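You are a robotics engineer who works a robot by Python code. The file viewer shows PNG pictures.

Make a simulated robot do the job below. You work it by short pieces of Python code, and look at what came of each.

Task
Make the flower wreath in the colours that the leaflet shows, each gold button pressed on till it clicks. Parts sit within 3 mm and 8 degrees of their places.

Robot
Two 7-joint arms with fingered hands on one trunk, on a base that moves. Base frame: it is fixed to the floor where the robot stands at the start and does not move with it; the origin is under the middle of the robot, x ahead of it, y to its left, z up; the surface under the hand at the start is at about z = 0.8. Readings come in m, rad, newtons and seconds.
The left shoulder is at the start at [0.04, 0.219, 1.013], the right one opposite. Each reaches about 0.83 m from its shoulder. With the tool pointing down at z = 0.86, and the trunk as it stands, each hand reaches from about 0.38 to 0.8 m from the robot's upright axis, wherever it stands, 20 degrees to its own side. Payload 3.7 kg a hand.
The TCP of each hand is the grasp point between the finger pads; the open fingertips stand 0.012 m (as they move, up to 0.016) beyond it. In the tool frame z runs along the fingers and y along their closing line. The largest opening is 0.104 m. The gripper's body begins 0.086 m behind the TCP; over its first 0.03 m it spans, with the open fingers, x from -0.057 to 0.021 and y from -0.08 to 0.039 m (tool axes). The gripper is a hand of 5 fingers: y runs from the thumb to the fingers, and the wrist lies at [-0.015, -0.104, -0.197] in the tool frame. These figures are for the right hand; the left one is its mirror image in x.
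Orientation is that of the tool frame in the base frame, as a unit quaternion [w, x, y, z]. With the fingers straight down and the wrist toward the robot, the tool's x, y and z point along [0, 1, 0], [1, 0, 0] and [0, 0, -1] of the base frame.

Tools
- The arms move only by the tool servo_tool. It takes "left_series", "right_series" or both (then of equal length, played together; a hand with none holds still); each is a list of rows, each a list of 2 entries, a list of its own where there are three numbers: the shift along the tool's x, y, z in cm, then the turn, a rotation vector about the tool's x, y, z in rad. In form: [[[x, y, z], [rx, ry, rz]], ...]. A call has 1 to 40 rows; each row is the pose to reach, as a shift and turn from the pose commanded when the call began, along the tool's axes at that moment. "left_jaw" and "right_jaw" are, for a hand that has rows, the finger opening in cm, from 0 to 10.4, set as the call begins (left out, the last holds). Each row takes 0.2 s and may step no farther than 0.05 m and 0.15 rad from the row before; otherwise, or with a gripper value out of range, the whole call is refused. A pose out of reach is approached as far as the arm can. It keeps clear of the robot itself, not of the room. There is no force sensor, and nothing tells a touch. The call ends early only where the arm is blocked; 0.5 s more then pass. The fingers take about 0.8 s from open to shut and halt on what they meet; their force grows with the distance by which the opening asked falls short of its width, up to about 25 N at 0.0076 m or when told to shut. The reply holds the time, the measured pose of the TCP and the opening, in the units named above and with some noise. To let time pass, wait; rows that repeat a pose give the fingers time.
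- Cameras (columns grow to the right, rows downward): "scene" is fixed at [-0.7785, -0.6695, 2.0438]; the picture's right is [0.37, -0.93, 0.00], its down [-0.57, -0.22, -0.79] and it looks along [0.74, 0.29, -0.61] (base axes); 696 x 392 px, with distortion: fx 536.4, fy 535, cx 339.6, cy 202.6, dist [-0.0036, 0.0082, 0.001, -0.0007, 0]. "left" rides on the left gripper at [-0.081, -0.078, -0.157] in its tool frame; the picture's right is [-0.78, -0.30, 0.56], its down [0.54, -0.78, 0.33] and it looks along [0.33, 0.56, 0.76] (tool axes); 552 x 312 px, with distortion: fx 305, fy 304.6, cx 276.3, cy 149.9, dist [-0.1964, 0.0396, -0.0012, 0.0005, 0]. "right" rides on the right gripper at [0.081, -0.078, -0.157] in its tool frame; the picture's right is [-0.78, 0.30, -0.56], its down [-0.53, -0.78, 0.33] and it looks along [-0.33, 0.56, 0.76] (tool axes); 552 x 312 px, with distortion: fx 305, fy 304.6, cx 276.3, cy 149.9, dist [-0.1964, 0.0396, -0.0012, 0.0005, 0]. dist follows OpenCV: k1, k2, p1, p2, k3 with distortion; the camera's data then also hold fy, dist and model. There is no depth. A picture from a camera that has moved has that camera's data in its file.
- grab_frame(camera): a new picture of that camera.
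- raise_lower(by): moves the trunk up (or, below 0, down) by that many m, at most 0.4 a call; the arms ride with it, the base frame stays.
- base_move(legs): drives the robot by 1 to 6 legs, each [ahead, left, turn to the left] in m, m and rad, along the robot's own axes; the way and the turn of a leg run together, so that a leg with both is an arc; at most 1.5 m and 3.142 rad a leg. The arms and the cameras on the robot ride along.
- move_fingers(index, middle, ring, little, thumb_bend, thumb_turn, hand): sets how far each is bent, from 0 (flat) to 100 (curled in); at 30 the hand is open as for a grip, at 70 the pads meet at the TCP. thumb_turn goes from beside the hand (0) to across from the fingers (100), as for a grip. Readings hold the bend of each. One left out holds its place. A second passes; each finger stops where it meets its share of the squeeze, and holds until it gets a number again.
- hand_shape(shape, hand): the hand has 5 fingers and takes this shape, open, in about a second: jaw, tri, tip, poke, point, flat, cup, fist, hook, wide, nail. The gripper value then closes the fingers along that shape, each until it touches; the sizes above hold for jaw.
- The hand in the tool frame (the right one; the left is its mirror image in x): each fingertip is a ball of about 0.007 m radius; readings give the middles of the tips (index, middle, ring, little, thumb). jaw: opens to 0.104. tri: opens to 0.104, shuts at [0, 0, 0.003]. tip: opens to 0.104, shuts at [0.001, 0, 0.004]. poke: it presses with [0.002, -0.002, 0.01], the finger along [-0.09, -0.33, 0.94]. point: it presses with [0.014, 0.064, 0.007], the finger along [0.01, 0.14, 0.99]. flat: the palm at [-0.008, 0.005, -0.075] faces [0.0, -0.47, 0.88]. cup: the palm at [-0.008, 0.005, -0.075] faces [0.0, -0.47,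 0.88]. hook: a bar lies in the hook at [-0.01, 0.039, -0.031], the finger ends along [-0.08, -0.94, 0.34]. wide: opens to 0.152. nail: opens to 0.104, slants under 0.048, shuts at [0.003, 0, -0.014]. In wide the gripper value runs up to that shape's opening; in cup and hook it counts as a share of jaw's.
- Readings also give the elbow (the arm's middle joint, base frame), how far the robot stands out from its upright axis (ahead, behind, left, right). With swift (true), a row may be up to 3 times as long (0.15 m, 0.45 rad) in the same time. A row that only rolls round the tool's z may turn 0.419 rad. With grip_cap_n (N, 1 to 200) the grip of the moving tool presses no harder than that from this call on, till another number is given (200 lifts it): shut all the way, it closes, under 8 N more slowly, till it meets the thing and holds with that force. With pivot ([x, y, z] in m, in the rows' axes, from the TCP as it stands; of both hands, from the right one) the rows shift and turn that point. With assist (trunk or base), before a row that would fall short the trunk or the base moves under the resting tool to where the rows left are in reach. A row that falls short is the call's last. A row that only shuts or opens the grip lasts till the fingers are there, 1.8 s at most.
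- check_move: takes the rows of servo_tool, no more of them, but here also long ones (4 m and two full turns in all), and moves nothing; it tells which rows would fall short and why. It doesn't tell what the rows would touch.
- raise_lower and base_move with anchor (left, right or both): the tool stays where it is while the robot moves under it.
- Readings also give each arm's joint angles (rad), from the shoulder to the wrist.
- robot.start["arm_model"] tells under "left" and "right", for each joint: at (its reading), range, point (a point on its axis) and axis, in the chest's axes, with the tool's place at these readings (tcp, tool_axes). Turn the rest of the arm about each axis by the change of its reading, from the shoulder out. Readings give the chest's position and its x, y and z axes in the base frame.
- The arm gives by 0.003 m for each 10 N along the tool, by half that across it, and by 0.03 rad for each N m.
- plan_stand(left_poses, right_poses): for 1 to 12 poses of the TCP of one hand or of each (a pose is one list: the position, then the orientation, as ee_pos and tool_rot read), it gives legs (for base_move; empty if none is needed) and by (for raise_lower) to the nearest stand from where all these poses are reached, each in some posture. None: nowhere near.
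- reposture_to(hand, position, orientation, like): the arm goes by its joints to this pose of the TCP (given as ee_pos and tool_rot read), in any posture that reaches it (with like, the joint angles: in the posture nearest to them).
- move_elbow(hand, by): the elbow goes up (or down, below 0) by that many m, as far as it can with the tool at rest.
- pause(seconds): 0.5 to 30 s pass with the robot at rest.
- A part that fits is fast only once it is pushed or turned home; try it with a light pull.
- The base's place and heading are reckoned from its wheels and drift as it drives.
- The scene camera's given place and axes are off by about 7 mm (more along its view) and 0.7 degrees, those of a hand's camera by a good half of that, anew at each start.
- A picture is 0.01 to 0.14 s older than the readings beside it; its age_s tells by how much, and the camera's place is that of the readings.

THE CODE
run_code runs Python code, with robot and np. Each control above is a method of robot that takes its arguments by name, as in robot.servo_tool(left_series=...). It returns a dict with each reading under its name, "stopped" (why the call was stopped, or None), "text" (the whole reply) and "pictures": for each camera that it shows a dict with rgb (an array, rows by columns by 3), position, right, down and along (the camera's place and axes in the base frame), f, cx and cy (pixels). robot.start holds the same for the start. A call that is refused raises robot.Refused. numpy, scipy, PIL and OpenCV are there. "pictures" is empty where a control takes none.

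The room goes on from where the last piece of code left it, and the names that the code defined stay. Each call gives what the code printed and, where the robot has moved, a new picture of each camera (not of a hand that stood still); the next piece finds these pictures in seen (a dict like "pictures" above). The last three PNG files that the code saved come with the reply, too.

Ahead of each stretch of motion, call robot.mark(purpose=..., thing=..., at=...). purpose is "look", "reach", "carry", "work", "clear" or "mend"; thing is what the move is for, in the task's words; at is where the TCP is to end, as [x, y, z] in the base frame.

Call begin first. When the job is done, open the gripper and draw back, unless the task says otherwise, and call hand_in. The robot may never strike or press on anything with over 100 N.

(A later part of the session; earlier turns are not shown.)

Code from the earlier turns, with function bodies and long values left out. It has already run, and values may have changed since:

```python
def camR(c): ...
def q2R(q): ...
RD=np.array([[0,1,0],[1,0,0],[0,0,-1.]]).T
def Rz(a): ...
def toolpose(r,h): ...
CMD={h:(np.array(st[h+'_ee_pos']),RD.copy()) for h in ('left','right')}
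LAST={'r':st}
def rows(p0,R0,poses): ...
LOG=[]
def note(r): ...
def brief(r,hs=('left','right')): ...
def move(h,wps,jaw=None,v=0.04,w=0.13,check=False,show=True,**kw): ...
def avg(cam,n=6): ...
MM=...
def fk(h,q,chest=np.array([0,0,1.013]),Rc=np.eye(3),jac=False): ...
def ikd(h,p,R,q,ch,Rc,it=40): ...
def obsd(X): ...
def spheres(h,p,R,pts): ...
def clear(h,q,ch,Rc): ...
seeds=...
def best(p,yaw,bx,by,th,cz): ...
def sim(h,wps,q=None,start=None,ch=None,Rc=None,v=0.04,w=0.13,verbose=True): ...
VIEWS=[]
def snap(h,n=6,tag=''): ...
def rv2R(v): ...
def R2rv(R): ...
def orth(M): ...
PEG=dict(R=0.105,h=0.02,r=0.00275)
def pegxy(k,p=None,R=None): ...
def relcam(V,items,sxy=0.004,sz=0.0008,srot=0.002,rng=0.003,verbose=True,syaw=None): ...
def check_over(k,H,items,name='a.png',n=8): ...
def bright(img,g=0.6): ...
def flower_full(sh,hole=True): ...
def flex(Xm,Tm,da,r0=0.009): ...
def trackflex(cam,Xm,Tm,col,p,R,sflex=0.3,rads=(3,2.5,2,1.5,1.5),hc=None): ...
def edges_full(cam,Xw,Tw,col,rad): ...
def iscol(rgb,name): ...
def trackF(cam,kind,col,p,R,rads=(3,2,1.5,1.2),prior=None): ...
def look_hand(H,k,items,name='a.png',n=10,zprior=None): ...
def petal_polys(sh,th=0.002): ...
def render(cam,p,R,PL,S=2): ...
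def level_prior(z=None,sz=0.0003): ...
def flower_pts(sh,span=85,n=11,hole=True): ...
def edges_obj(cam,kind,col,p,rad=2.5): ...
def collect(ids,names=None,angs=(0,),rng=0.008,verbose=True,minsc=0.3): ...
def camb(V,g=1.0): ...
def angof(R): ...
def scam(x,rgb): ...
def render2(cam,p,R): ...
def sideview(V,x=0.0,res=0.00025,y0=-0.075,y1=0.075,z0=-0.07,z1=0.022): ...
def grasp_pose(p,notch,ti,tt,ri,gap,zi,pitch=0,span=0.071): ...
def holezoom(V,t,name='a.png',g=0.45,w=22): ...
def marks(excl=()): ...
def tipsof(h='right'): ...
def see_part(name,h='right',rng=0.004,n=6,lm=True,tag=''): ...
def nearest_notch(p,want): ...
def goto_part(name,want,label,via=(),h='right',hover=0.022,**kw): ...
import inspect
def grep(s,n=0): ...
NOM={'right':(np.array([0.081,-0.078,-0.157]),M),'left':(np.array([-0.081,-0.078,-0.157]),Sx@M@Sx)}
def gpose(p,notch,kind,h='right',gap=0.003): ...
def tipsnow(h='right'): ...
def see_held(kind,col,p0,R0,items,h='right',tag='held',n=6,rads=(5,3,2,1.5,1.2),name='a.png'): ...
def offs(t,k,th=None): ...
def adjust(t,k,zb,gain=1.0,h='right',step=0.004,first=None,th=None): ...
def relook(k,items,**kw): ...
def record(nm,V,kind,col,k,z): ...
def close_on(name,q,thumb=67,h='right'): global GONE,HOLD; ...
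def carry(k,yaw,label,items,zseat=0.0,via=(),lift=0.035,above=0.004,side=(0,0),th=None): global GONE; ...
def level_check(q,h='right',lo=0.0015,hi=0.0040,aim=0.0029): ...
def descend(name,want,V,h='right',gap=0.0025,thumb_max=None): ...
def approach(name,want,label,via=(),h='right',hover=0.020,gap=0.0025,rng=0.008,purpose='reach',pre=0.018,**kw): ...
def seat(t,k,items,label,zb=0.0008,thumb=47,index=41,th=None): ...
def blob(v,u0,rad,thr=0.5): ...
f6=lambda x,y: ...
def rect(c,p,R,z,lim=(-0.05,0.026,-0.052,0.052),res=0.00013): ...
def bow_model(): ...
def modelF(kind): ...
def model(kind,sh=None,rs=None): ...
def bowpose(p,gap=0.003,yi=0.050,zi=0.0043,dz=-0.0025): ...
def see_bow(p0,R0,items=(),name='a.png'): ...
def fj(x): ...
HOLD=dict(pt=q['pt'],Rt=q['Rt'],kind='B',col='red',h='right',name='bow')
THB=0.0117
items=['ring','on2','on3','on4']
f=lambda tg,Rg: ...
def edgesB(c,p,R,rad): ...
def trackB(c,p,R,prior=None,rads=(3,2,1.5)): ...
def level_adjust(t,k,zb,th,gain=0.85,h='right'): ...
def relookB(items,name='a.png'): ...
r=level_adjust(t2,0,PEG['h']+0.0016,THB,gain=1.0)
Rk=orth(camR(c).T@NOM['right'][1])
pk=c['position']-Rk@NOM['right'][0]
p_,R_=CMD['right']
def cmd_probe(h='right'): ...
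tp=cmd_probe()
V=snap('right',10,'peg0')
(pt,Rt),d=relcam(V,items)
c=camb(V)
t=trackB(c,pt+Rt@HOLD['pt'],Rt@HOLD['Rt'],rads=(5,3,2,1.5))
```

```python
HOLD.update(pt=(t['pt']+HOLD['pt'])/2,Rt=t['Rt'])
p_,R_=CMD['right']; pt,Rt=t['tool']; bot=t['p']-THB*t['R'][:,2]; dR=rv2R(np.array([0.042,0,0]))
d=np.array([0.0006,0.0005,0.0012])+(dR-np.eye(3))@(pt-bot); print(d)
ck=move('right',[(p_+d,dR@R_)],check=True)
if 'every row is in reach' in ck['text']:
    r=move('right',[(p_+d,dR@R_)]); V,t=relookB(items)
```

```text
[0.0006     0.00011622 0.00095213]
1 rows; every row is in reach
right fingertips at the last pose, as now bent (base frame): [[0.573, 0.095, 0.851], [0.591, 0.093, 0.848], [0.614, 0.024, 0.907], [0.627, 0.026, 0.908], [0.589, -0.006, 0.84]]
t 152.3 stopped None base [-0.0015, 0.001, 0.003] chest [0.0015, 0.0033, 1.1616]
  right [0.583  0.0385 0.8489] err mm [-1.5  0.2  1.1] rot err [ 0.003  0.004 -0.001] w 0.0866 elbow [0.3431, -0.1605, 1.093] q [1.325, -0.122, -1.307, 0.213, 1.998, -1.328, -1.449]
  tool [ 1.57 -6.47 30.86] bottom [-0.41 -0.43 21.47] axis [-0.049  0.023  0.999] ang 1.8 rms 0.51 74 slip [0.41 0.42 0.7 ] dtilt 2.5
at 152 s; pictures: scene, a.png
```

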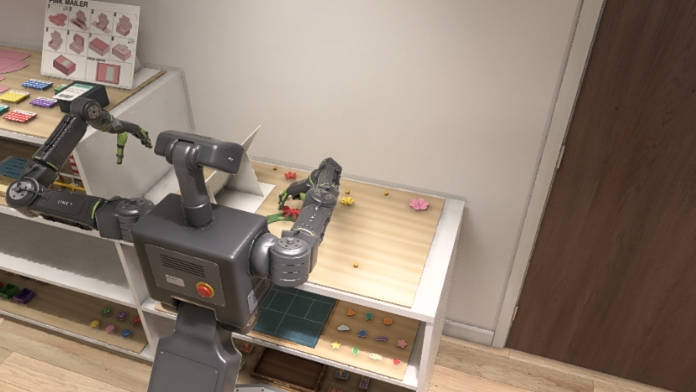

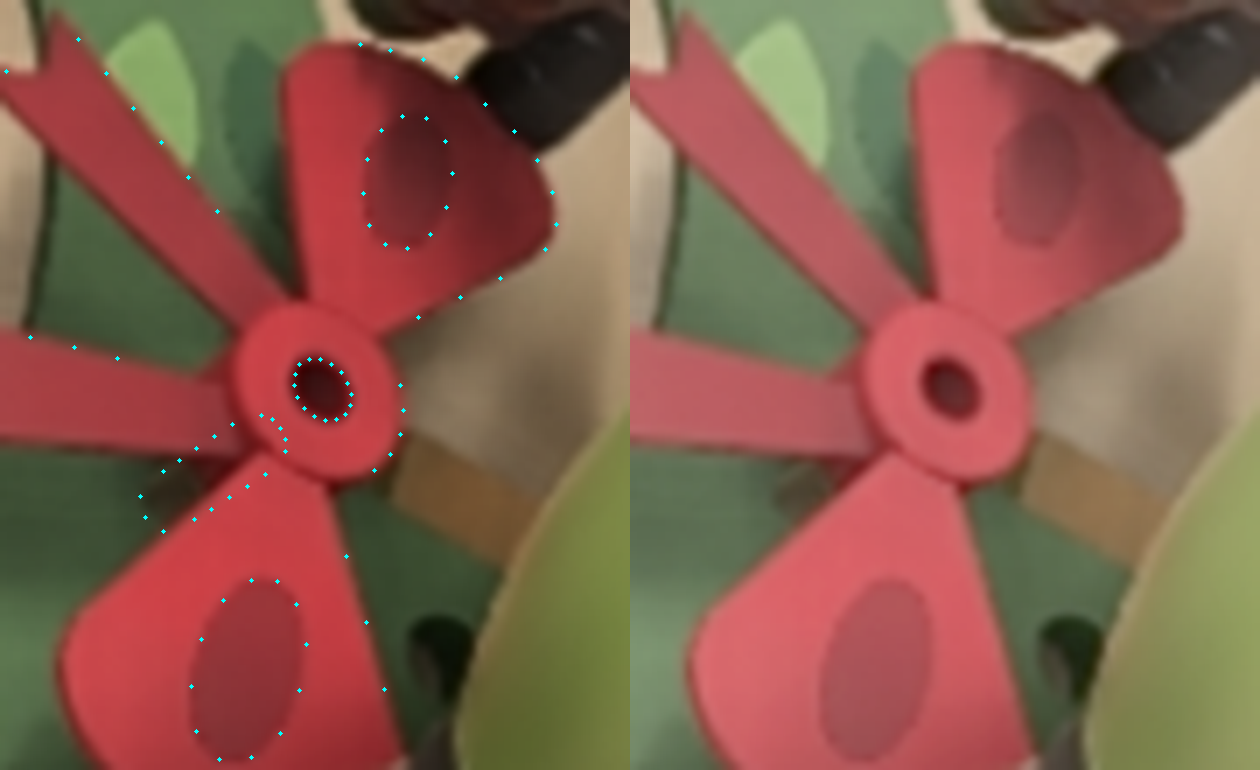

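```python
HOLD.update(pt=t['pt'],Rt=t['Rt'])
robot.mark(purpose='carry',thing='bow',at=(CMD['right'][0]+[0.0005,0.0005,-0.021]).tolist())
p_,R_=CMD['right']
r=move('right',[(p_+[0.0005,0.0007,-0.0003],R_),(p_+[0.0005,0.0007,-0.0014],R_)]); V,t=relookB(items)
```

```text
t 153.0 stopped None base [-0.0015, 0.001, 0.003] chest [0.0015, 0.0029, 1.1626]
  right [0.5837 0.0392 0.8473] err mm [-1.3  0.2  0.9] rot err [ 0.003  0.004 -0.001] w 0.0866 elbow [0.3419, -0.1553, 1.0925] q [1.33, -0.143, -1.33, 0.169, 2.03, -1.333, -1.471]
  tool [ 1.3  -4.97 30.15] bottom [-0.67  1.16 20.68] axis [-0.048  0.019  0.999] ang 1.8 rms 0.49 73 slip [-0.03  0.05  0.08] dtilt 0.15
at 153 s; pictures: scene, a.png
```

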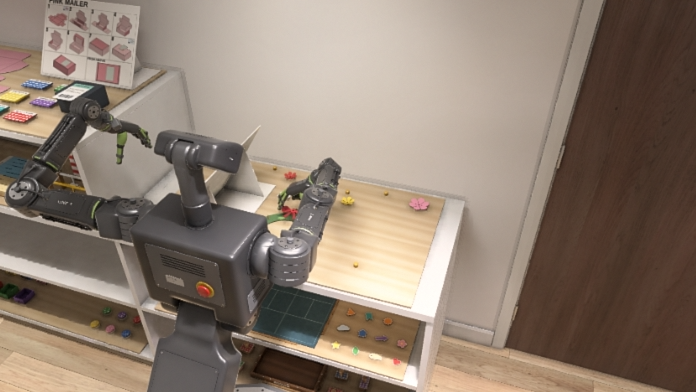

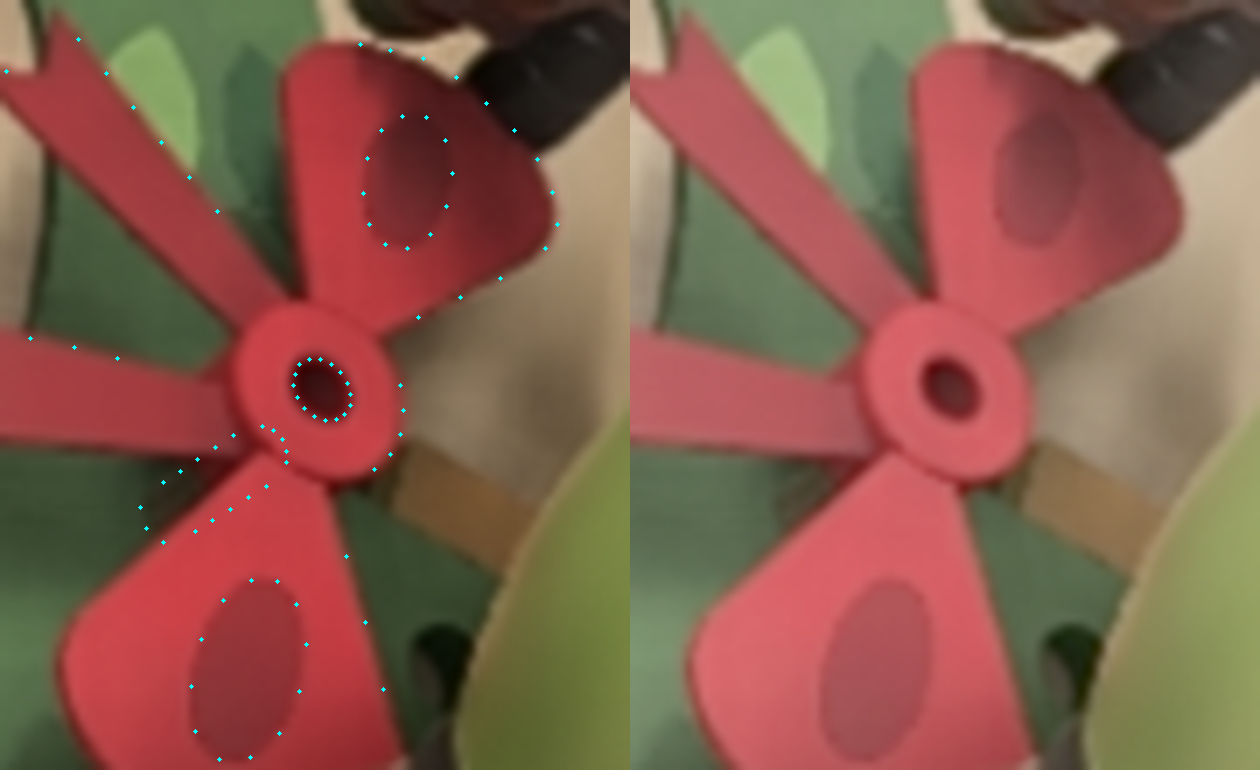

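```python
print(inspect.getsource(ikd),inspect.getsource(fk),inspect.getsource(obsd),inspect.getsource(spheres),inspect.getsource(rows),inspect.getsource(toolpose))
jobs={'bow':((0.584,0.038,0.83),93.6),'pinkA':((0.816,-0.362,0.822),21.6),'pinkA82':((0.822,-0.366,0.822),81.6),'blueA':((0.727,0.004,0.822),37),'P6':((0.538,-0.046,0.83),27),'P1':((0.53,0.118,0.83),27),'P1b':((0.54,0.112,0.83),87)}
for st_ in ((0,0,45,1.162),(0,-0.06,45,1.162),(0,-0.12,45,1.162),(0,-0.12,35,1.162),(0,-0.18,40,1.162)):
    o=[]
    for n_,(p,yw) in jobs.items():
        m,q_,c_=best(p,yw,*st_); o.append('%s %.3f q4 %.2f'%(n_,m,q_[3]) if q_ is not None else n_+' --')
    print(st_,o)
```

```text
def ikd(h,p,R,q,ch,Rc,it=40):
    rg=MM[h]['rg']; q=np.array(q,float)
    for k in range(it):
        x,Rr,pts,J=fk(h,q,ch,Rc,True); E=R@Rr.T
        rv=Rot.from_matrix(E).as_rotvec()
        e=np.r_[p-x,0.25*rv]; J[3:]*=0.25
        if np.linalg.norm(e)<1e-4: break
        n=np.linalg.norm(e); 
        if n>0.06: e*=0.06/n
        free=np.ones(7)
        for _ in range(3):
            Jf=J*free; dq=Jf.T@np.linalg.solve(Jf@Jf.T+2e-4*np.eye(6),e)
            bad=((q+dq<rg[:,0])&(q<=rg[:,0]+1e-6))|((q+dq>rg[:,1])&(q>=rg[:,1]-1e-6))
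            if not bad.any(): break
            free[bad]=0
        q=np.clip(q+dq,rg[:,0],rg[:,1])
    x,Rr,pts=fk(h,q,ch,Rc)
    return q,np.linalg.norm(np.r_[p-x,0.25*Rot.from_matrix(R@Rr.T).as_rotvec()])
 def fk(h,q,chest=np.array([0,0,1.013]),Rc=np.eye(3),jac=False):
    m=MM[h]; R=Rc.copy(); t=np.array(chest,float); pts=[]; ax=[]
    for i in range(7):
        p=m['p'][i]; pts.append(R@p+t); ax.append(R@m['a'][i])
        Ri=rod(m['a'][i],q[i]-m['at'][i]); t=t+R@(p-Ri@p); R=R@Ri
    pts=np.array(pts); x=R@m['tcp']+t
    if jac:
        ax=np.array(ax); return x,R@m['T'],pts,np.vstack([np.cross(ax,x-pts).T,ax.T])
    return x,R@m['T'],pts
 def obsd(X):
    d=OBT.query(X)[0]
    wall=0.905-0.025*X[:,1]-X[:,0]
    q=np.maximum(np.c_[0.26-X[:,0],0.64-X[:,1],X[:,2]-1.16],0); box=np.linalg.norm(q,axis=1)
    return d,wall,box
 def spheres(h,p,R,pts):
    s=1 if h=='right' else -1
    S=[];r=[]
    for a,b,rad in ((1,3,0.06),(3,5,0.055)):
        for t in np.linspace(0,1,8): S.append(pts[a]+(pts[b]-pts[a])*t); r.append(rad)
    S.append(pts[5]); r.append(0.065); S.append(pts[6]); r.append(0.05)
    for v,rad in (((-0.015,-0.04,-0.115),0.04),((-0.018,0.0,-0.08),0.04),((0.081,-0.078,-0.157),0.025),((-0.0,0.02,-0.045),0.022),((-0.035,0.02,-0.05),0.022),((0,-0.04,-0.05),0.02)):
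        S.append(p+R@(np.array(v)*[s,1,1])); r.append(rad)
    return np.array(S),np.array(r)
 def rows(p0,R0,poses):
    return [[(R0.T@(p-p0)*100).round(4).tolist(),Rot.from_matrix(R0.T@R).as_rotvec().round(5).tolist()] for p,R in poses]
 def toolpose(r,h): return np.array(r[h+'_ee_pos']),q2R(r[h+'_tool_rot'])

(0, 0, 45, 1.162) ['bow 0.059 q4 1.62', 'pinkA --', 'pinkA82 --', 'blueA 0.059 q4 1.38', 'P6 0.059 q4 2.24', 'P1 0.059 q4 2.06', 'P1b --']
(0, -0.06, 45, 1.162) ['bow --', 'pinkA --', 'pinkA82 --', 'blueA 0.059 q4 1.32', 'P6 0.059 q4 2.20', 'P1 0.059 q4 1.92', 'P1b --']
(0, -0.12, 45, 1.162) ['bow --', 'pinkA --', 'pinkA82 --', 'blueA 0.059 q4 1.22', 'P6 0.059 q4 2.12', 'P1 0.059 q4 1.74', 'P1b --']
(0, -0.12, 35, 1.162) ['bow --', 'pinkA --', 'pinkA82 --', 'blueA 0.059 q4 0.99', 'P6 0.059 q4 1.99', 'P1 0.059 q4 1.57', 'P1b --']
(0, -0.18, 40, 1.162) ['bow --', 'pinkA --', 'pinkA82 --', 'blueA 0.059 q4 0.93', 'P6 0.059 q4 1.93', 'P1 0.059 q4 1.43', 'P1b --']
at 153 s; pictures: none, as the robot has not moved
```

```python
print(MM['right']['rg'].round(2),len(seeds))
for th in (20,30,40,50,60):
    for by in (-0.1,-0.2,-0.3):
        for cz in (1.10,1.162):
            o=[]
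            for yw in (-38.4,21.6,81.6):
                P_=np.array([0.8225,-0.359,0.822])-Rz(yw)[:,0]*0.008
                m,q_,c_=best(P_,yw,0,by,th,cz); o.append('%d: %.3f w%.2f %s'%(yw,m,c_['wall'],q_.round(1)) if q_ is not None else '--')
            if o!=['--']*3: print(th,by,cz,o)
```

```text
[[-1.15  2.97]
 [-0.4   2.57]
 [-2.57  2.57]
 [ 0.03  2.51]
 [-2.86  2.86]
 [-2.01  2.01]
 [-3.    3.  ]] 6
30 -0.1 1.1 ['-38: 0.059 w0.06 [ 1.7  0.8 -2.5  0.7 -1.5  0.9 -1.9]', '--', '--']
30 -0.1 1.162 ['-38: 0.059 w0.06 [ 1.5  0.7 -2.4  0.5 -1.4  0.8 -1.9]', '--', '--']
30 -0.2 1.1 ['-38: 0.059 w0.06 [ 1.7  0.6 -2.4  0.6 -1.5  1.  -1.8]', '--', '--']
30 -0.2 1.162 ['-38: 0.059 w0.06 [ 1.5  0.5 -2.4  0.4 -1.4  0.9 -1.8]', '--', '--']
30 -0.3 1.1 ['-38: 0.059 w0.06 [ 1.5  0.3 -2.4  0.1 -1.4  1.1 -1.9]', '--', '--']
40 -0.1 1.1 ['-38: 0.059 w0.06 [ 1.9  1.1 -2.5  0.9 -1.7  0.9 -1.8]', '--', '--']
40 -0.1 1.162 ['-38: 0.059 w0.06 [ 1.7  1.1 -2.5  0.8 -1.6  0.7 -1.7]', '--', '--']
40 -0.2 1.1 ['-38: 0.059 w0.06 [ 1.8  0.9 -2.5  0.9 -1.7  1.  -1.6]', '--', '--']
40 -0.2 1.162 ['-38: 0.059 w0.06 [ 1.7  0.9 -2.5  0.8 -1.6  0.8 -1.6]', '--', '--']
40 -0.3 1.1 ['-38: 0.059 w0.06 [ 1.7  0.7 -2.5  0.8 -1.6  1.  -1.6]', '21: 0.059 w0.05 [ 1.   1.  -0.8  1.  -2.   1.  -3. ]', '--']
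40 -0.3 1.162 ['-38: 0.059 w0.06 [ 1.6  0.6 -2.5  0.7 -1.5  0.9 -1.6]', '21: 0.059 w0.05 [ 0.9  1.  -0.9  0.8 -2.   0.8 -3. ]', '--']
50 -0.1 1.1 ['-38: 0.059 w0.06 [ 2.1  1.5 -2.5  1.1 -2.   1.  -1.8]', '--', '--']
50 -0.1 1.162 ['-38: 0.059 w0.06 [ 1.8  1.4 -2.6  1.  -1.8  0.8 -1.7]', '--', '--']
50 -0.2 1.1 ['-38: 0.059 w0.06 [ 2.   1.3 -2.5  1.1 -1.9  1.1 -1.6]', '--', '--']
50 -0.2 1.162 ['-38: 0.059 w0.06 [ 1.8  1.2 -2.6  1.  -1.8  0.9 -1.5]', '--', '--']
50 -0.3 1.1 ['-38: 0.059 w0.06 [ 1.9  1.  -2.5  1.  -1.8  1.1 -1.5]', '21: 0.059 w0.05 [ 0.7  1.3 -0.7  1.1 -1.9  0.9 -2.9]', '--']
50 -0.3 1.162 ['-38: 0.059 w0.06 [ 1.7  1.  -2.5  0.9 -1.7  0.9 -1.4]', '21: 0.059 w0.05 [ 0.6  1.3 -0.7  1.  -1.9  0.7 -2.9]', '--']
60 -0.1 1.1 ['-38: 0.059 w0.06 [ 0.1  1.9 -1.   1.1 -1.6  0.7 -1.7]', '--', '--']
60 -0.1 1.162 ['-38: 0.059 w0.06 [ 0.   1.7 -1.   1.  -1.7  0.6 -1.7]', '21: 0.059 w0.05 [ 0.3  1.7 -1.5  0.7 -2.8 -0.6 -1.2]', '--']
60 -0.2 1.1 ['-38: 0.059 w0.06 [ 0.3  1.7 -0.8  1.2 -2.   1.  -1.6]', '--', '--']
60 -0.2 1.162 ['-38: 0.059 w0.06 [ 2.   1.6 -2.6  1.1 -2.1  1.  -1.5]', '--', '--']
60 -0.3 1.1 ['-38: 0.059 w0.06 [ 2.1  1.4 -2.5  1.2 -2.   1.2 -1.5]', '21: 0.059 w0.05 [ 2.1  1.7 -2.3  1.2 -1.8  0.8 -2.9]', '--']
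60 -0.3 1.162 ['-38: 0.059 w0.06 [ 1.9  1.3 -2.6  1.1 -1.9  1.  -1.3]', '21: 0.059 w0.05 [ 0.2  1.6 -0.8  1.1 -1.5  0.4 -2.9]', '--']
at 153 s; pictures: none, as the robot has not moved
```

```python
def turn_sim(h,q,pose,s0,s1,n=15):
    w={};em=0
    for s in np.linspace(0,1,n)[1:]:
        b=np.array(s0)+(np.array(s1)-s0)*s; ch=np.array([b[0],b[1],b[3]]); Rc=Rz(b[2]); q,e=ikd(h,pose[0],pose[1],q,ch,Rc); em=max(em,e)
        for k_,x in clear(h,q,ch,Rc).items(): w[k_]=min(w.get(k_,9),x)
    print('  turn err',round(em,4),{k_:round(float(x),3) for k_,x in w.items()},q.round(2)); return q,ch,Rc
T_=lambda x,y,z,yw:(np.array([x,y,z]),Rz(yw)@RD)
for st_ in ((0,-0.1,35,1.162),(0,-0.15,40,1.162),(0,-0.05,45,1.162)):
    print(st_); q_,ch,Rc=turn_sim('right',np.array(LAST['r']['right_joint angles']),(CMD['right'][0]+[-0.01,0,0.02],CMD['right'][1]),(0,0,0,1.162),st_); cur=CMD['right']
    for nm,W in (('seat',[(cur[0]-[0,0,0.02],cur[1])]),('pinkA',[T_(.816,-.362,.86,21.6),T_(.816,-.362,.822,21.6)]),('P6',[T_(.538,-.046,.87,27),T_(.538,-.046,.83,27)]),('blueA',[T_(.727,.004,.86,37),T_(.727,.004,.822,37)]),('P1',[T_(.53,.118,.87,27),T_(.53,.118,.83,27)])):
        print('  ',nm,end=' '); q_,e,w=sim('right',W,q=q_,start=cur,ch=ch,Rc=Rc); cur=W[-1][:2]
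```

```text
(0, -0.1, 35, 1.162)
  turn err 0.0001 {'leaf': 0.176, 'wall': 0.228, 'box': 0.561, 'body': 0.083, 'table': 0.14, 'cam': 0.032} [ 1.21  0.87 -1.36  1.34  1.92 -0.9  -0.77]
   seat right err 0.0001 {'leaf': 0.161, 'wall': 0.218, 'box': 0.561, 'body': 0.163, 'table': 0.101, 'cam': 0.055} q [ 1.14  0.82 -1.35  1.23  1.95 -0.88 -0.89] elbow [ 0.456 -0.314  1.071]
   pinkA right err 0.0001 {'leaf': 0.193, 'wall': 0.045, 'box': 0.596, 'body': 0.173, 'table': 0.104, 'cam': 0.057} q [ 1.13  1.03 -1.31  0.39  1.97 -0.76 -0.64] elbow [ 0.442 -0.378  1.091]
   P6 right err 0.0001 {'leaf': 0.232, 'wall': 0.07, 'box': 0.624, 'body': 0.193, 'table': 0.11, 'cam': 0.059} q [ 1.17  1.08 -1.57  2.02  0.6  -1.12  1.34] elbow [ 0.438 -0.391  1.099]
   blueA right err 0.0001 {'leaf': 0.206, 'wall': 0.119, 'box': 0.593, 'body': 0.156, 'table': 0.105, 'cam': 0.059} q [ 1.28  0.74 -1.55  1.05  1.22 -0.71  0.42] elbow [ 0.466 -0.285  1.094]
   P1 right err 0.0001 {'leaf': 0.075, 'wall': 0.152, 'box': 0.46, 'body': 0.136, 'table': 0.113, 'cam': 0.059} q [ 1.29  0.57 -1.62  1.64  0.67 -1.22  1.41] elbow [ 0.464 -0.23   1.086]
(0, -0.15, 40, 1.162)
  turn err 0.0001 {'leaf': 0.176, 'wall': 0.228, 'box': 0.561, 'body': 0.084, 'table': 0.14, 'cam': 0.033} [ 1.22  0.88 -1.38  1.33  1.89 -0.86 -0.7 ]
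   seat right err 0.0001 {'leaf': 0.161, 'wall': 0.218, 'box': 0.561, 'body': 0.164, 'table': 0.101, 'cam': 0.057} q [ 1.15  0.82 -1.37  1.22  1.93 -0.83 -0.81] elbow [ 0.473 -0.325  1.073]
   pinkA right err 0.0001 {'leaf': 0.193, 'wall': 0.045, 'box': 0.596, 'body': 0.174, 'table': 0.104, 'cam': 0.058} q [ 1.09  1.22 -1.4   0.72  1.89 -0.64 -0.34] elbow [ 0.445 -0.441  1.106]
   P6 right err 0.0001 {'leaf': 0.232, 'wall': 0.07, 'box': 0.624, 'body': 0.189, 'table': 0.11, 'cam': 0.059} q [ 1.19  1.05 -1.57  2.    0.6  -1.18  1.42] elbow [ 0.465 -0.392  1.097]
   blueA right err 0.0001 {'leaf': 0.206, 'wall': 0.119, 'box': 0.593, 'body': 0.157, 'table': 0.105, 'cam': 0.059} q [ 1.28  0.75 -1.55  1.03  1.17 -0.72  0.51] elbow [ 0.48  -0.296  1.094]
   P1 right err 0.0001 {'leaf': 0.075, 'wall': 0.152, 'box': 0.46, 'body': 0.132, 'table': 0.113, 'cam': 0.059} q [ 1.3   0.54 -1.62  1.55  0.69 -1.24  1.44] elbow [ 0.472 -0.229  1.086]
(0, -0.05, 45, 1.162)
  turn err 0.0 {'leaf': 0.176, 'wall': 0.228, 'box': 0.561, 'body': 0.087, 'table': 0.14, 'cam': 0.033} [ 1.07  1.29 -1.31  1.59  2.04 -0.82 -0.84]
   seat right err 0.0001 {'leaf': 0.161, 'wall': 0.218, 'box': 0.561, 'body': 0.208, 'table': 0.101, 'cam': 0.057} q [ 1.    1.24 -1.32  1.48  2.09 -0.78 -0.96] elbow [ 0.464 -0.31   1.101]
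   pinkA right err 0.0001 {'leaf': 0.193, 'wall': 0.045, 'box': 0.596, 'body': 0.211, 'table': 0.104, 'cam': 0.057} q [ 0.89  1.27 -1.29  0.3   2.39 -0.81 -0.91] elbow [ 0.456 -0.324  1.097]
   P6 right err 0.0001 {'leaf': 0.232, 'wall': 0.07, 'box': 0.624, 'body': 0.184, 'table': 0.11, 'cam': 0.059} q [ 0.72  1.5  -1.22  2.21  0.53 -0.99  1.4 ] elbow [ 0.427 -0.378  1.137]
   blueA right err 0.0001 {'leaf': 0.206, 'wall': 0.119, 'box': 0.593, 'body': 0.2, 'table': 0.105, 'cam': 0.059} q [ 0.94  1.15 -1.14  1.34  1.11 -0.76  0.43] elbow [ 0.468 -0.29   1.083]
   P1 right err 0.0001 {'leaf': 0.075, 'wall': 0.152, 'box': 0.46, 'body': 0.175, 'table': 0.113, 'cam': 0.059} q [ 0.91  0.94 -1.2   1.95  0.53 -1.36  1.34] elbow [ 0.471 -0.235  1.044]
at 153 s; pictures: none, as the robot has not moved
```

```python
def basepose(r=None):
    return np.array((r or LAST['r'])['robot x, y, heading'])
def leg_to(x,y,thd):
    b=basepose(); th=np.radians(thd)-b[2]; d=Rz(-np.degrees(b[2]))@[x-b[0],y-b[1],0]
    f=1 if abs(th)<1e-6 else (th/2)/np.sin(th/2); v=f*Rz(-np.degrees(th/2))@d
    return [float(v[0]),float(v[1]),float(th)]
def ride(h,b0,b1,dz=0):
    R=Rz(np.degrees(b1[2]-b0[2])); p,Rt=CMD[h]; CMD[h]=(R@(p-[b0[0],b0[1],0])+[b1[0],b1[1],dz],R@Rt)
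p_,R_=CMD['right']; HOLD.update(pt=t['pt'],Rt=t['Rt'])
robot.mark(purpose='carry',thing='bow',at=(p_+[-0.002,-0.001,0.014]).tolist())
r=move('right',[(p_+[-0.002,-0.001,0.014],R_,0.007)])
b0=basepose(); leg=leg_to(-0.002,-0.15,40); print(leg)
r=note(robot.base_move(legs=[leg],anchor='right')); ride('left',b0,basepose()); brief(r); print(r['stands out'],r['right_fingertips'])
V=snap('right',8,'after turn'); V['cmd']=None; (pt,Rt),d=relcam(V,items,sxy=0.02,syaw=0.02,rng=0.008); c=camb(V)
t=trackB(c,pt+Rt@HOLD['pt'],Rt@HOLD['Rt'],rads=(5,3,2,1.5)); print((offs(t,0,THB)*1000).round(2),t['R'][:,2].round(3),angof(t['R']),t['pt'].round(4))
```

```text
t 154.1 stopped None base [-0.0015, 0.001, 0.003] chest [0.0024, 0.0027, 1.1605]
  right [0.5807 0.0373 0.8615] err mm [-2.3 -0.7  1.1] rot err [ 0.001  0.004 -0.   ] w 0.0866 elbow [0.3475, -0.1885, 1.0912] q [1.335, -0.031, -1.372, 0.405, 2.044, -1.292, -1.346]
[-0.053395995656593684, -0.1445367730676968, 0.6951317007977318]
t 160.2 stopped None base [0.0013, -0.1596, 0.678] chest [0.0002, -0.1537, 1.1606]
  left [-0.0305  0.4528  1.1205] err mm [-8.5  4.7  0.5] rot err [-0.    -0.004  0.007] w 0.1037 elbow [-0.3396, 0.2619, 1.1814] q [1.445, 1.749, -0.935, 1.81, 1.792, -1.414, -0.091]
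  right [0.5832 0.025  0.8594] err mm [  0.2 -13.   -1. ] rot err [ 0.002  0.003 -0.011] w 0.0866 elbow [0.473, -0.3479, 1.0762] q [1.155, 0.86, -1.274, 1.309, 1.852, -0.902, -0.712]
[0.631, 0.345, 0.594, 0.516] [[0.0055, 0.0565, 0.0023], [-0.0121, 0.054, 0.0044], [-0.0243, -0.0101, -0.0634], [-0.0386, -0.0096, -0.0647], [-0.0018, -0.0444, 0.0029]]
  landmarks [('ring', 116), ('on2', 114), ('on3', 93), ('on4', 25)] rms 0.27 d [-0.4  6.1  0.9 -0.7 -0.7  3.1]
[-2.03 -6.56 34.06] [-0.06   0.026  0.998] 1.4636721819908596 [ 0.0023  0.0067 -0.0012]
at 160 s; pictures: scene, right, left
```

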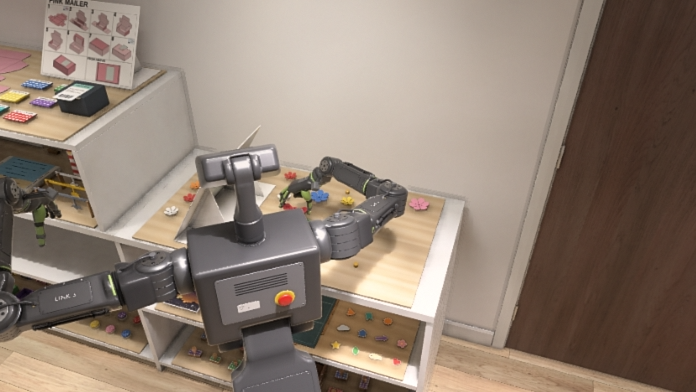

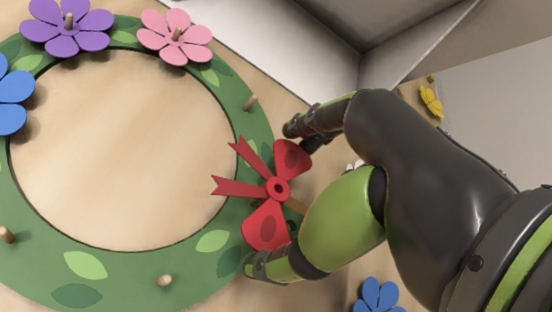

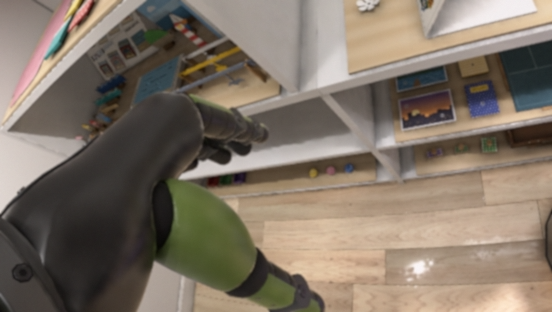

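```python
ODO=dict(R=np.eye(3),t=np.zeros(3))
def W_(p): return np.array(p)@ODO['R'].T+ODO['t']
def toolpose(r,h): return W_(r[h+'_ee_pos']),ODO['R']@q2R(r[h+'_tool_rot'])
def chestpose(r=None):
    r=r or LAST['r']; return W_(r['chest position']),ODO['R']@np.array(r['chest axes']).T
def avg(cam,n=6):
    L=[robot.grab_frame(camera=cam)['pictures'][cam] for i in range(n)]
    c=dict(L[-1]); c['rgb']=np.mean([l['rgb'] for l in L],0).round().astype(np.uint8)
    if cam!='scene':
        c['position']=W_(c['position'])
        for k_ in ('right','down','along'): c[k_]=ODO['R']@np.array(c[k_])
    return c
def probe(h,sh):
    c=robot.check_move(**{h+'_series':[[list(map(float,sh)),[0,0,0]]]}); ks=[k for k in c if 'fingertips' in k and h in k]
    return W_(c[ks[0]]) if ks else None
def rebase(h,verbose=True):
    t0=probe(h,[0,0,0]); A_=[];B_=[]
    for sh in ([0,-25,0],[25,0,0],[-25,0,0],[0,0,-25],[0,25,0],[10,-10,-10],[-10,-10,-10],[0,-10,0],[0,0,-10]):
        x=probe(h,sh)
        if x is not None: A_.append(np.array(sh)/100); B_.append((x-t0).mean(0))
    A_=np.array(A_);B_=np.array(B_); R=orth(B_.T@A_); e=np.abs(A_@R.T-B_).max()
    p=(t0-np.array(LAST['r'][h+'_fingertips'])@R.T).mean(0); pm,Rm=toolpose(LAST['r'],h)
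    if verbose: print(h,'rebase n',len(A_),'res',round(e,4),'vs CMD',((p-CMD[h][0])*1000).round(1),R2rv(R@CMD[h][1].T).round(4),'vs measured',((p-pm)*1000).round(1),R2rv(R@Rm.T).round(4))
    CMD[h]=(p,R) if e<0.002 and len(A_)>=4 else (pm,Rm)
def tipsnow(h='right'):
    p,R=CMD[h]; T=(probe(h,[0,0,0])-p)@R; ref=np.array(LAST['r'][h+'_fingertips'])
    return T-(T[2:4]-ref[2:4]).mean(0)
def odofix(V,yaw=True):
    """fold the planar part of this view's landmark correction into the odometry frame"""
    d=V['d']; p=V['T'][0]; dR=Rz(np.degrees(d[5])) if yaw else np.eye(3); tt_=p+np.r_[d[:2],0]-dR@p
    ODO['R']=dR@ODO['R']; ODO['t']=dR@ODO['t']+tt_
    for h in CMD: CMD[h]=(dR@CMD[h][0]+tt_,dR@CMD[h][1])
    print('  ODO',ODO['t'].round(4),round(angof(ODO['R']),3))
rebase('right'); rebase('left')
V=snap('right',8,'after turn'); (pt,Rt),d=relcam(V,items,sxy=0.02,syaw=0.02,rng=0.008); odofix(V)
V,t=relookB(items); print(V['d'].round(4))
```

```text
right rebase n 9 res 0.0004 vs CMD [  0.  -11.5   0.2] [ 0.0045  0.0037 -0.0128] vs measured [-0.2  1.5  1.2] [ 0.0022  0.0009 -0.0022]
left rebase n 9 res 0.0003 vs CMD [-8.   5.3  1.1] [-0.0012 -0.0049  0.0066] vs measured [0.4 0.5 0.6] [-0.0008 -0.0005 -0.0003]
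  landmarks [('ring', 117), ('on2', 114), ('on3', 94), ('on4', 25)] rms 0.27 d [-0.4  5.7  0.8 -1.  -0.7  3.4]
  ODO [-0.0003  0.0038  0.    ] 0.194
  tool [ -0.14 -12.64  43.64] bottom [-2.13 -6.74 34.24] axis [-0.059  0.028  0.998] ang 1.4 rms 0.4 73 slip [ 0.21 -0.14 -0.05] dtilt 0.81
[-0.      0.      0.0008 -0.001  -0.0007  0.    ]
at 160 s; pictures: scene, a.png
```

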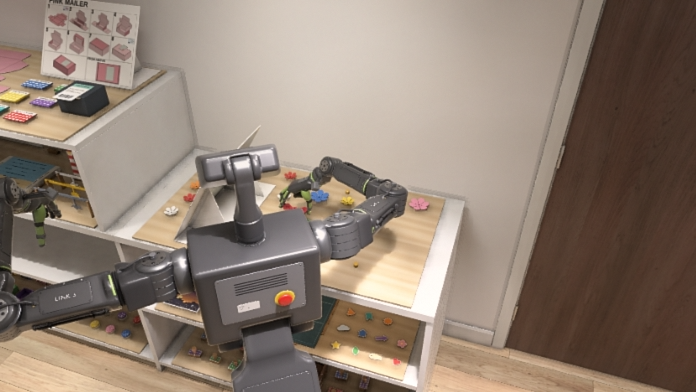

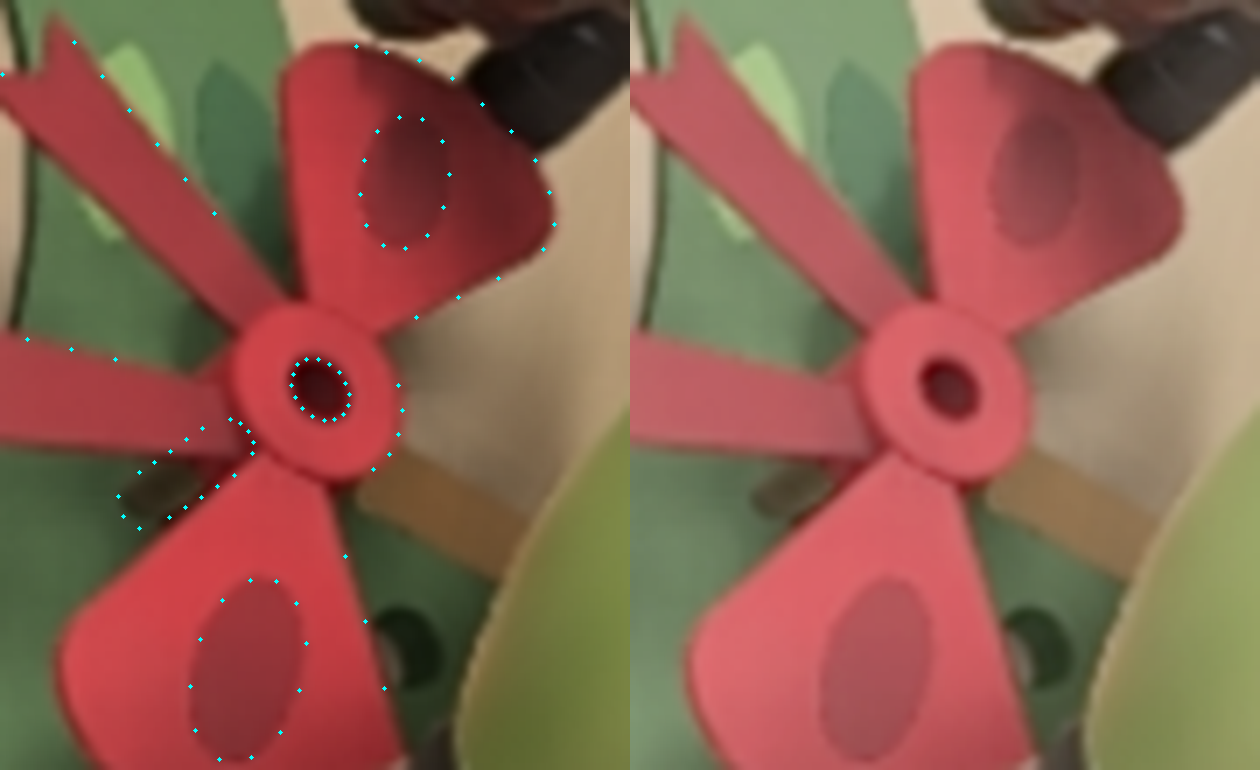

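```python
HOLD.update(pt=t['pt'],Rt=t['Rt'])
robot.mark(purpose='carry',thing='bow',at=(CMD['right'][0]+[0.002,0.0067,-0.032]).tolist())
a=t['R'][:,2]*[0.85,0.85,1]; dR=Rz(0.7)@rv2R(np.cross(a,[0,0,1.])); o=offs(t,0,THB); p_,R_=CMD['right']; pt,Rt=t['tool']; bot=t['p']-THB*t['R'][:,2]
d=np.r_[-o[:2],PEG['h']+0.0028-o[2]]+(dR-np.eye(3))@(pt-bot)
r=move('right',[(p_+d+[0,0,0.006],dR@R_,0.005),(p_+d,dR@R_,0.003)]); V,t=relookB(items)
```

```text
t 161.5 stopped None base [0.0013, -0.1596, 0.678] chest [0.0005, -0.1537, 1.1606]
  right [0.58661679 0.03785369 0.85      ] err mm [ 1.3 -1.   0.5] rot err [-0.001 -0.003  0.001] w 0.0866 elbow [0.4693, -0.3337, 1.068] q [1.124, 0.812, -1.239, 1.206, 1.923, -0.934, -0.806]
  tool [ 2.94 -6.03 32.39] bottom [ 0.31 -0.3  23.67] axis [-0.013  0.008  1.   ] ang 2.1 rms 0.42 73 slip [ 0.21 -0.24 -0.43] dtilt 0.24
at 161 s; pictures: scene, right, a.png
```

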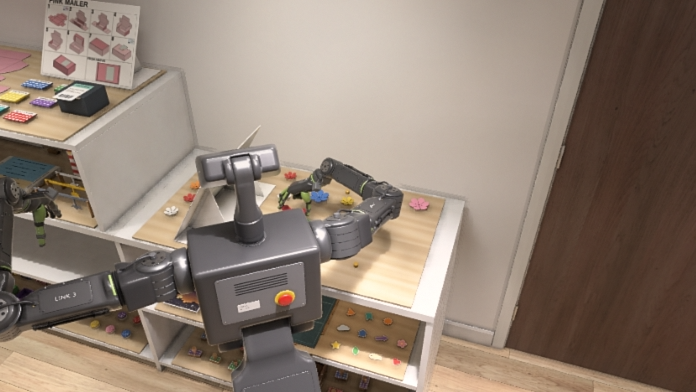

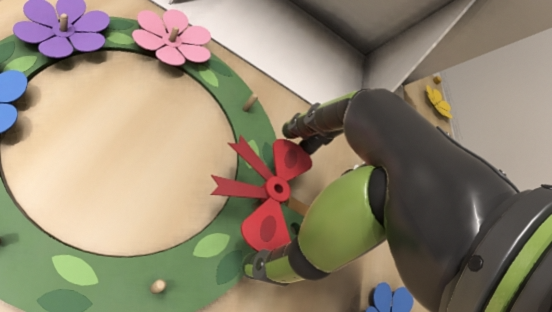

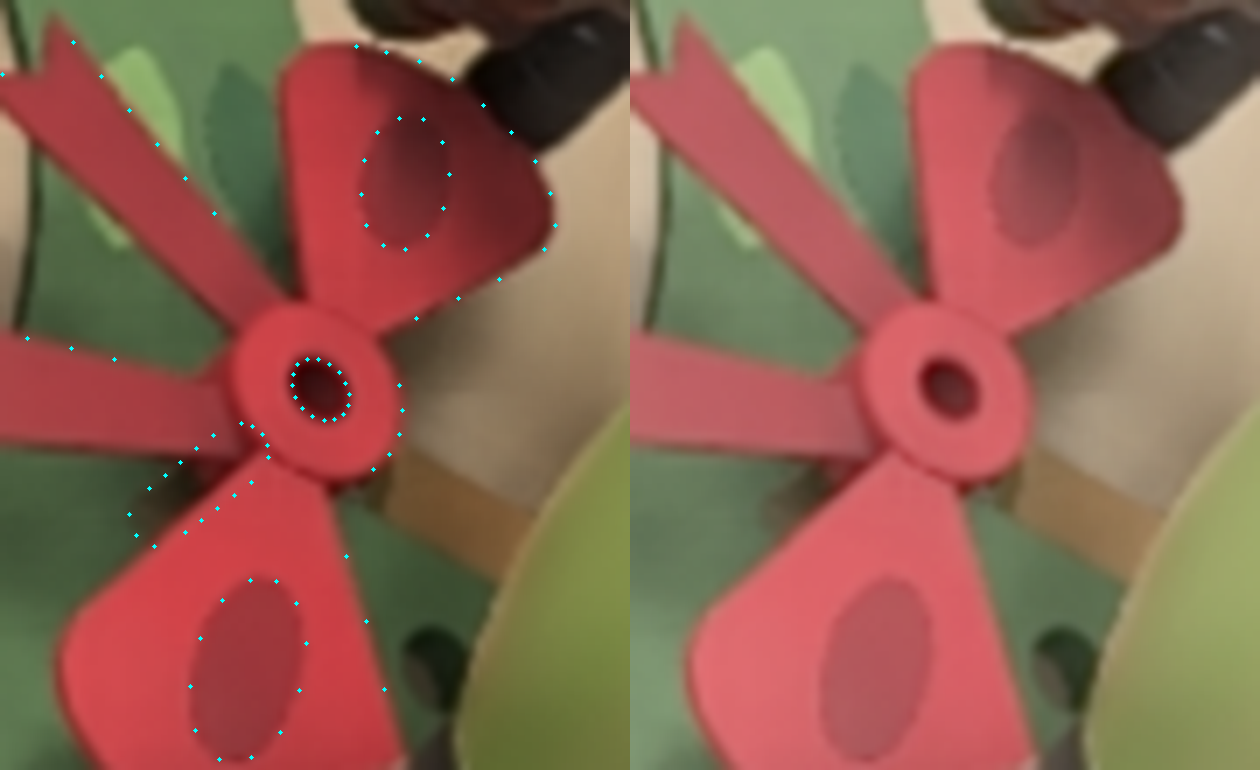

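```python
HOLD.update(pt=(t['pt']+HOLD['pt'])/2,Rt=t['Rt'])
r=adjust(t,0,PEG['h']+0.0002,gain=0.7,th=THB); V,t=relookB(items); o=offs(t,0,THB)
if np.hypot(*o[:2])<0.0006 and t['dtilt']<1.5:
    HOLD.update(pt=(t['pt']+HOLD['pt'])/2,Rt=t['Rt']); r=adjust(t,0,PEG['h']-0.002,gain=0.6,th=THB); V,t=relookB(items)
```

```text
tool [ 1.79 -5.24 29.2 ] bottom [-0.74  0.71 20.18] axis [-0.013  0.006  1.   ] ang 2.1 rms 0.4 73 slip [-0.05  0.03  0.09] dtilt 0.08
at 162 s; pictures: scene, right, a.png
```

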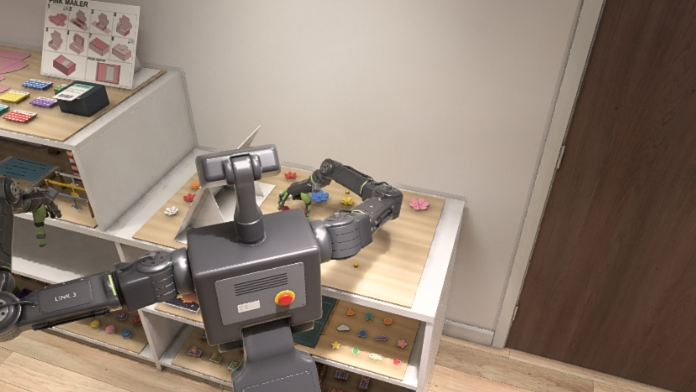

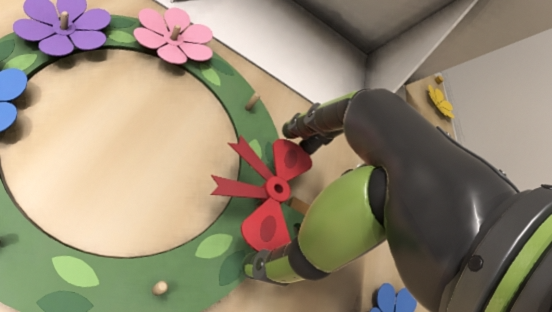

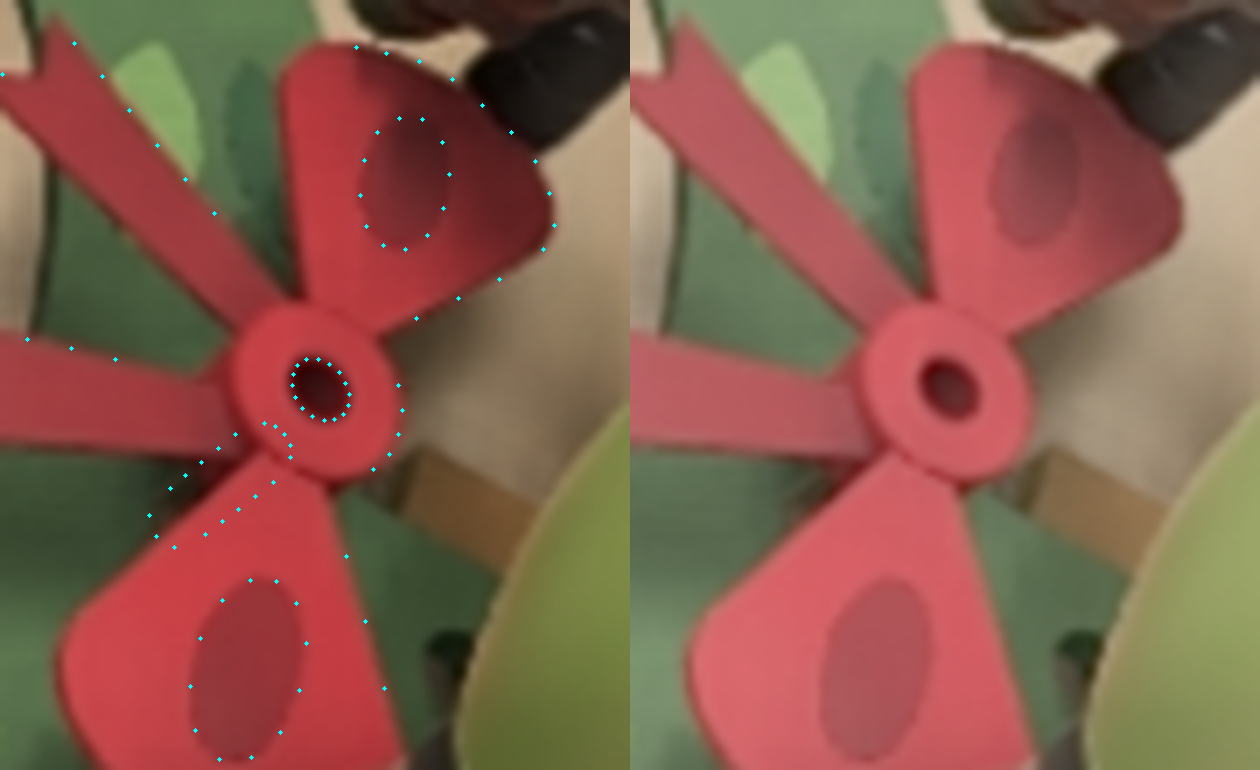

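```python
HOLD.update(pt=(t['pt']+HOLD['pt'])/2,Rt=t['Rt'])
p_,R_=CMD['right']; print(((t['tool'][0]-p_)*1000).round(2))
r=move('right',[(p_+[0.00055,-0.00065,-0.0002],R_),(p_+[0.00055,-0.00065,-0.0014],R_)],show=False); V,t=relookB(items); print(((t['tool'][0]-CMD['right'][0])*1000).round(2))
```

```text
[-0.54  0.05  0.36]
  tool [ 3.16 -5.95 28.02] bottom [ 0.5   0.34 18.9 ] axis [0.016 0.002 1.   ] ang 2.1 rms 0.46 73 slip [-0.27  0.27  0.15] dtilt 1.73
[ 0.28 -0.01  0.58]
at 163 s; pictures: scene, a.png
```

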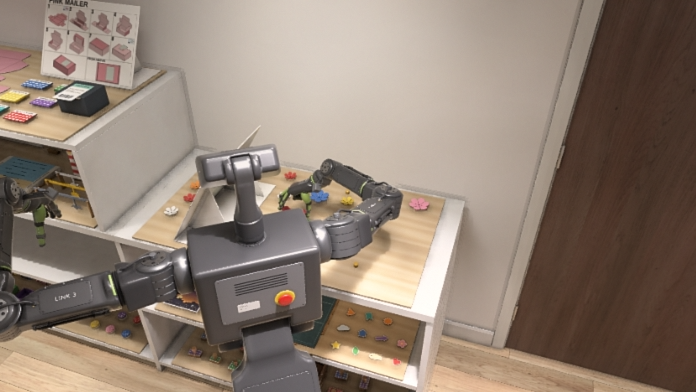

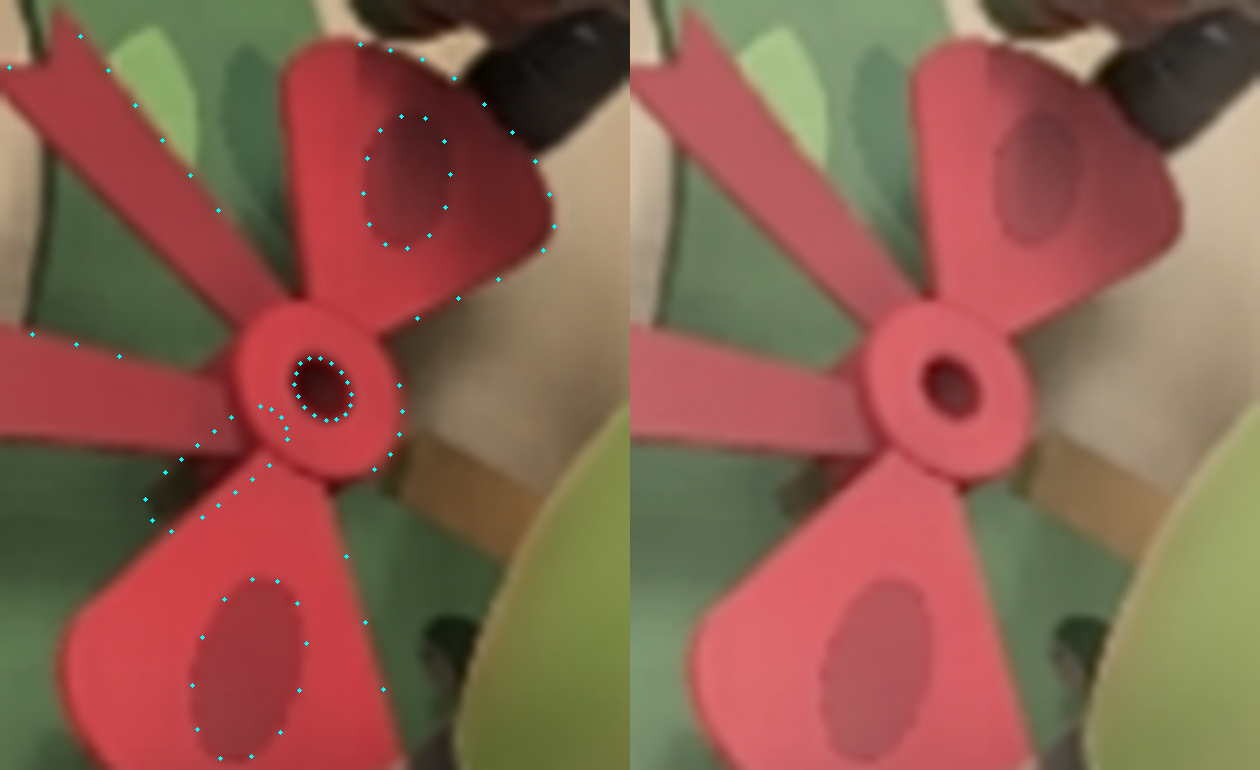

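```python
HOLD.update(pt=(t['pt']+HOLD['pt'])/2,Rt=t['Rt'])
p_,R_=CMD['right']
r=move('right',[(p_+[-0.0003,-0.0001,-0.0025],R_)],show=False); V,t=relookB(items); print(((t['tool'][0]-CMD['right'][0])*1000).round(2))
if t['slip'][2]>-0.0009 and offs(t,0,THB)[2]<0.0178:
    p_,R_=CMD['right']; r=move('right',[(p_+[0,0,-0.007],R_,0.0035)],show=False); V,t=relookB(items)
```

```text
tool [ 3.43 -5.42 25.38] bottom [ 0.07  0.62 17.03] axis [ 0.087 -0.001  0.996] ang 2.3 rms 0.42 73 slip [-0.15 -0.05 -0.68] dtilt 4.06
[0.85 0.62 0.44]
  tool [ 3.37 -5.76 17.98] bottom [-0.43  0.09  9.71] axis [-0.015 -0.001  1.   ] ang 4.2 rms 0.45 69 slip [ 1.5  -0.11 -0.61] dtilt 1.85
at 164 s; pictures: scene, right, a.png
```

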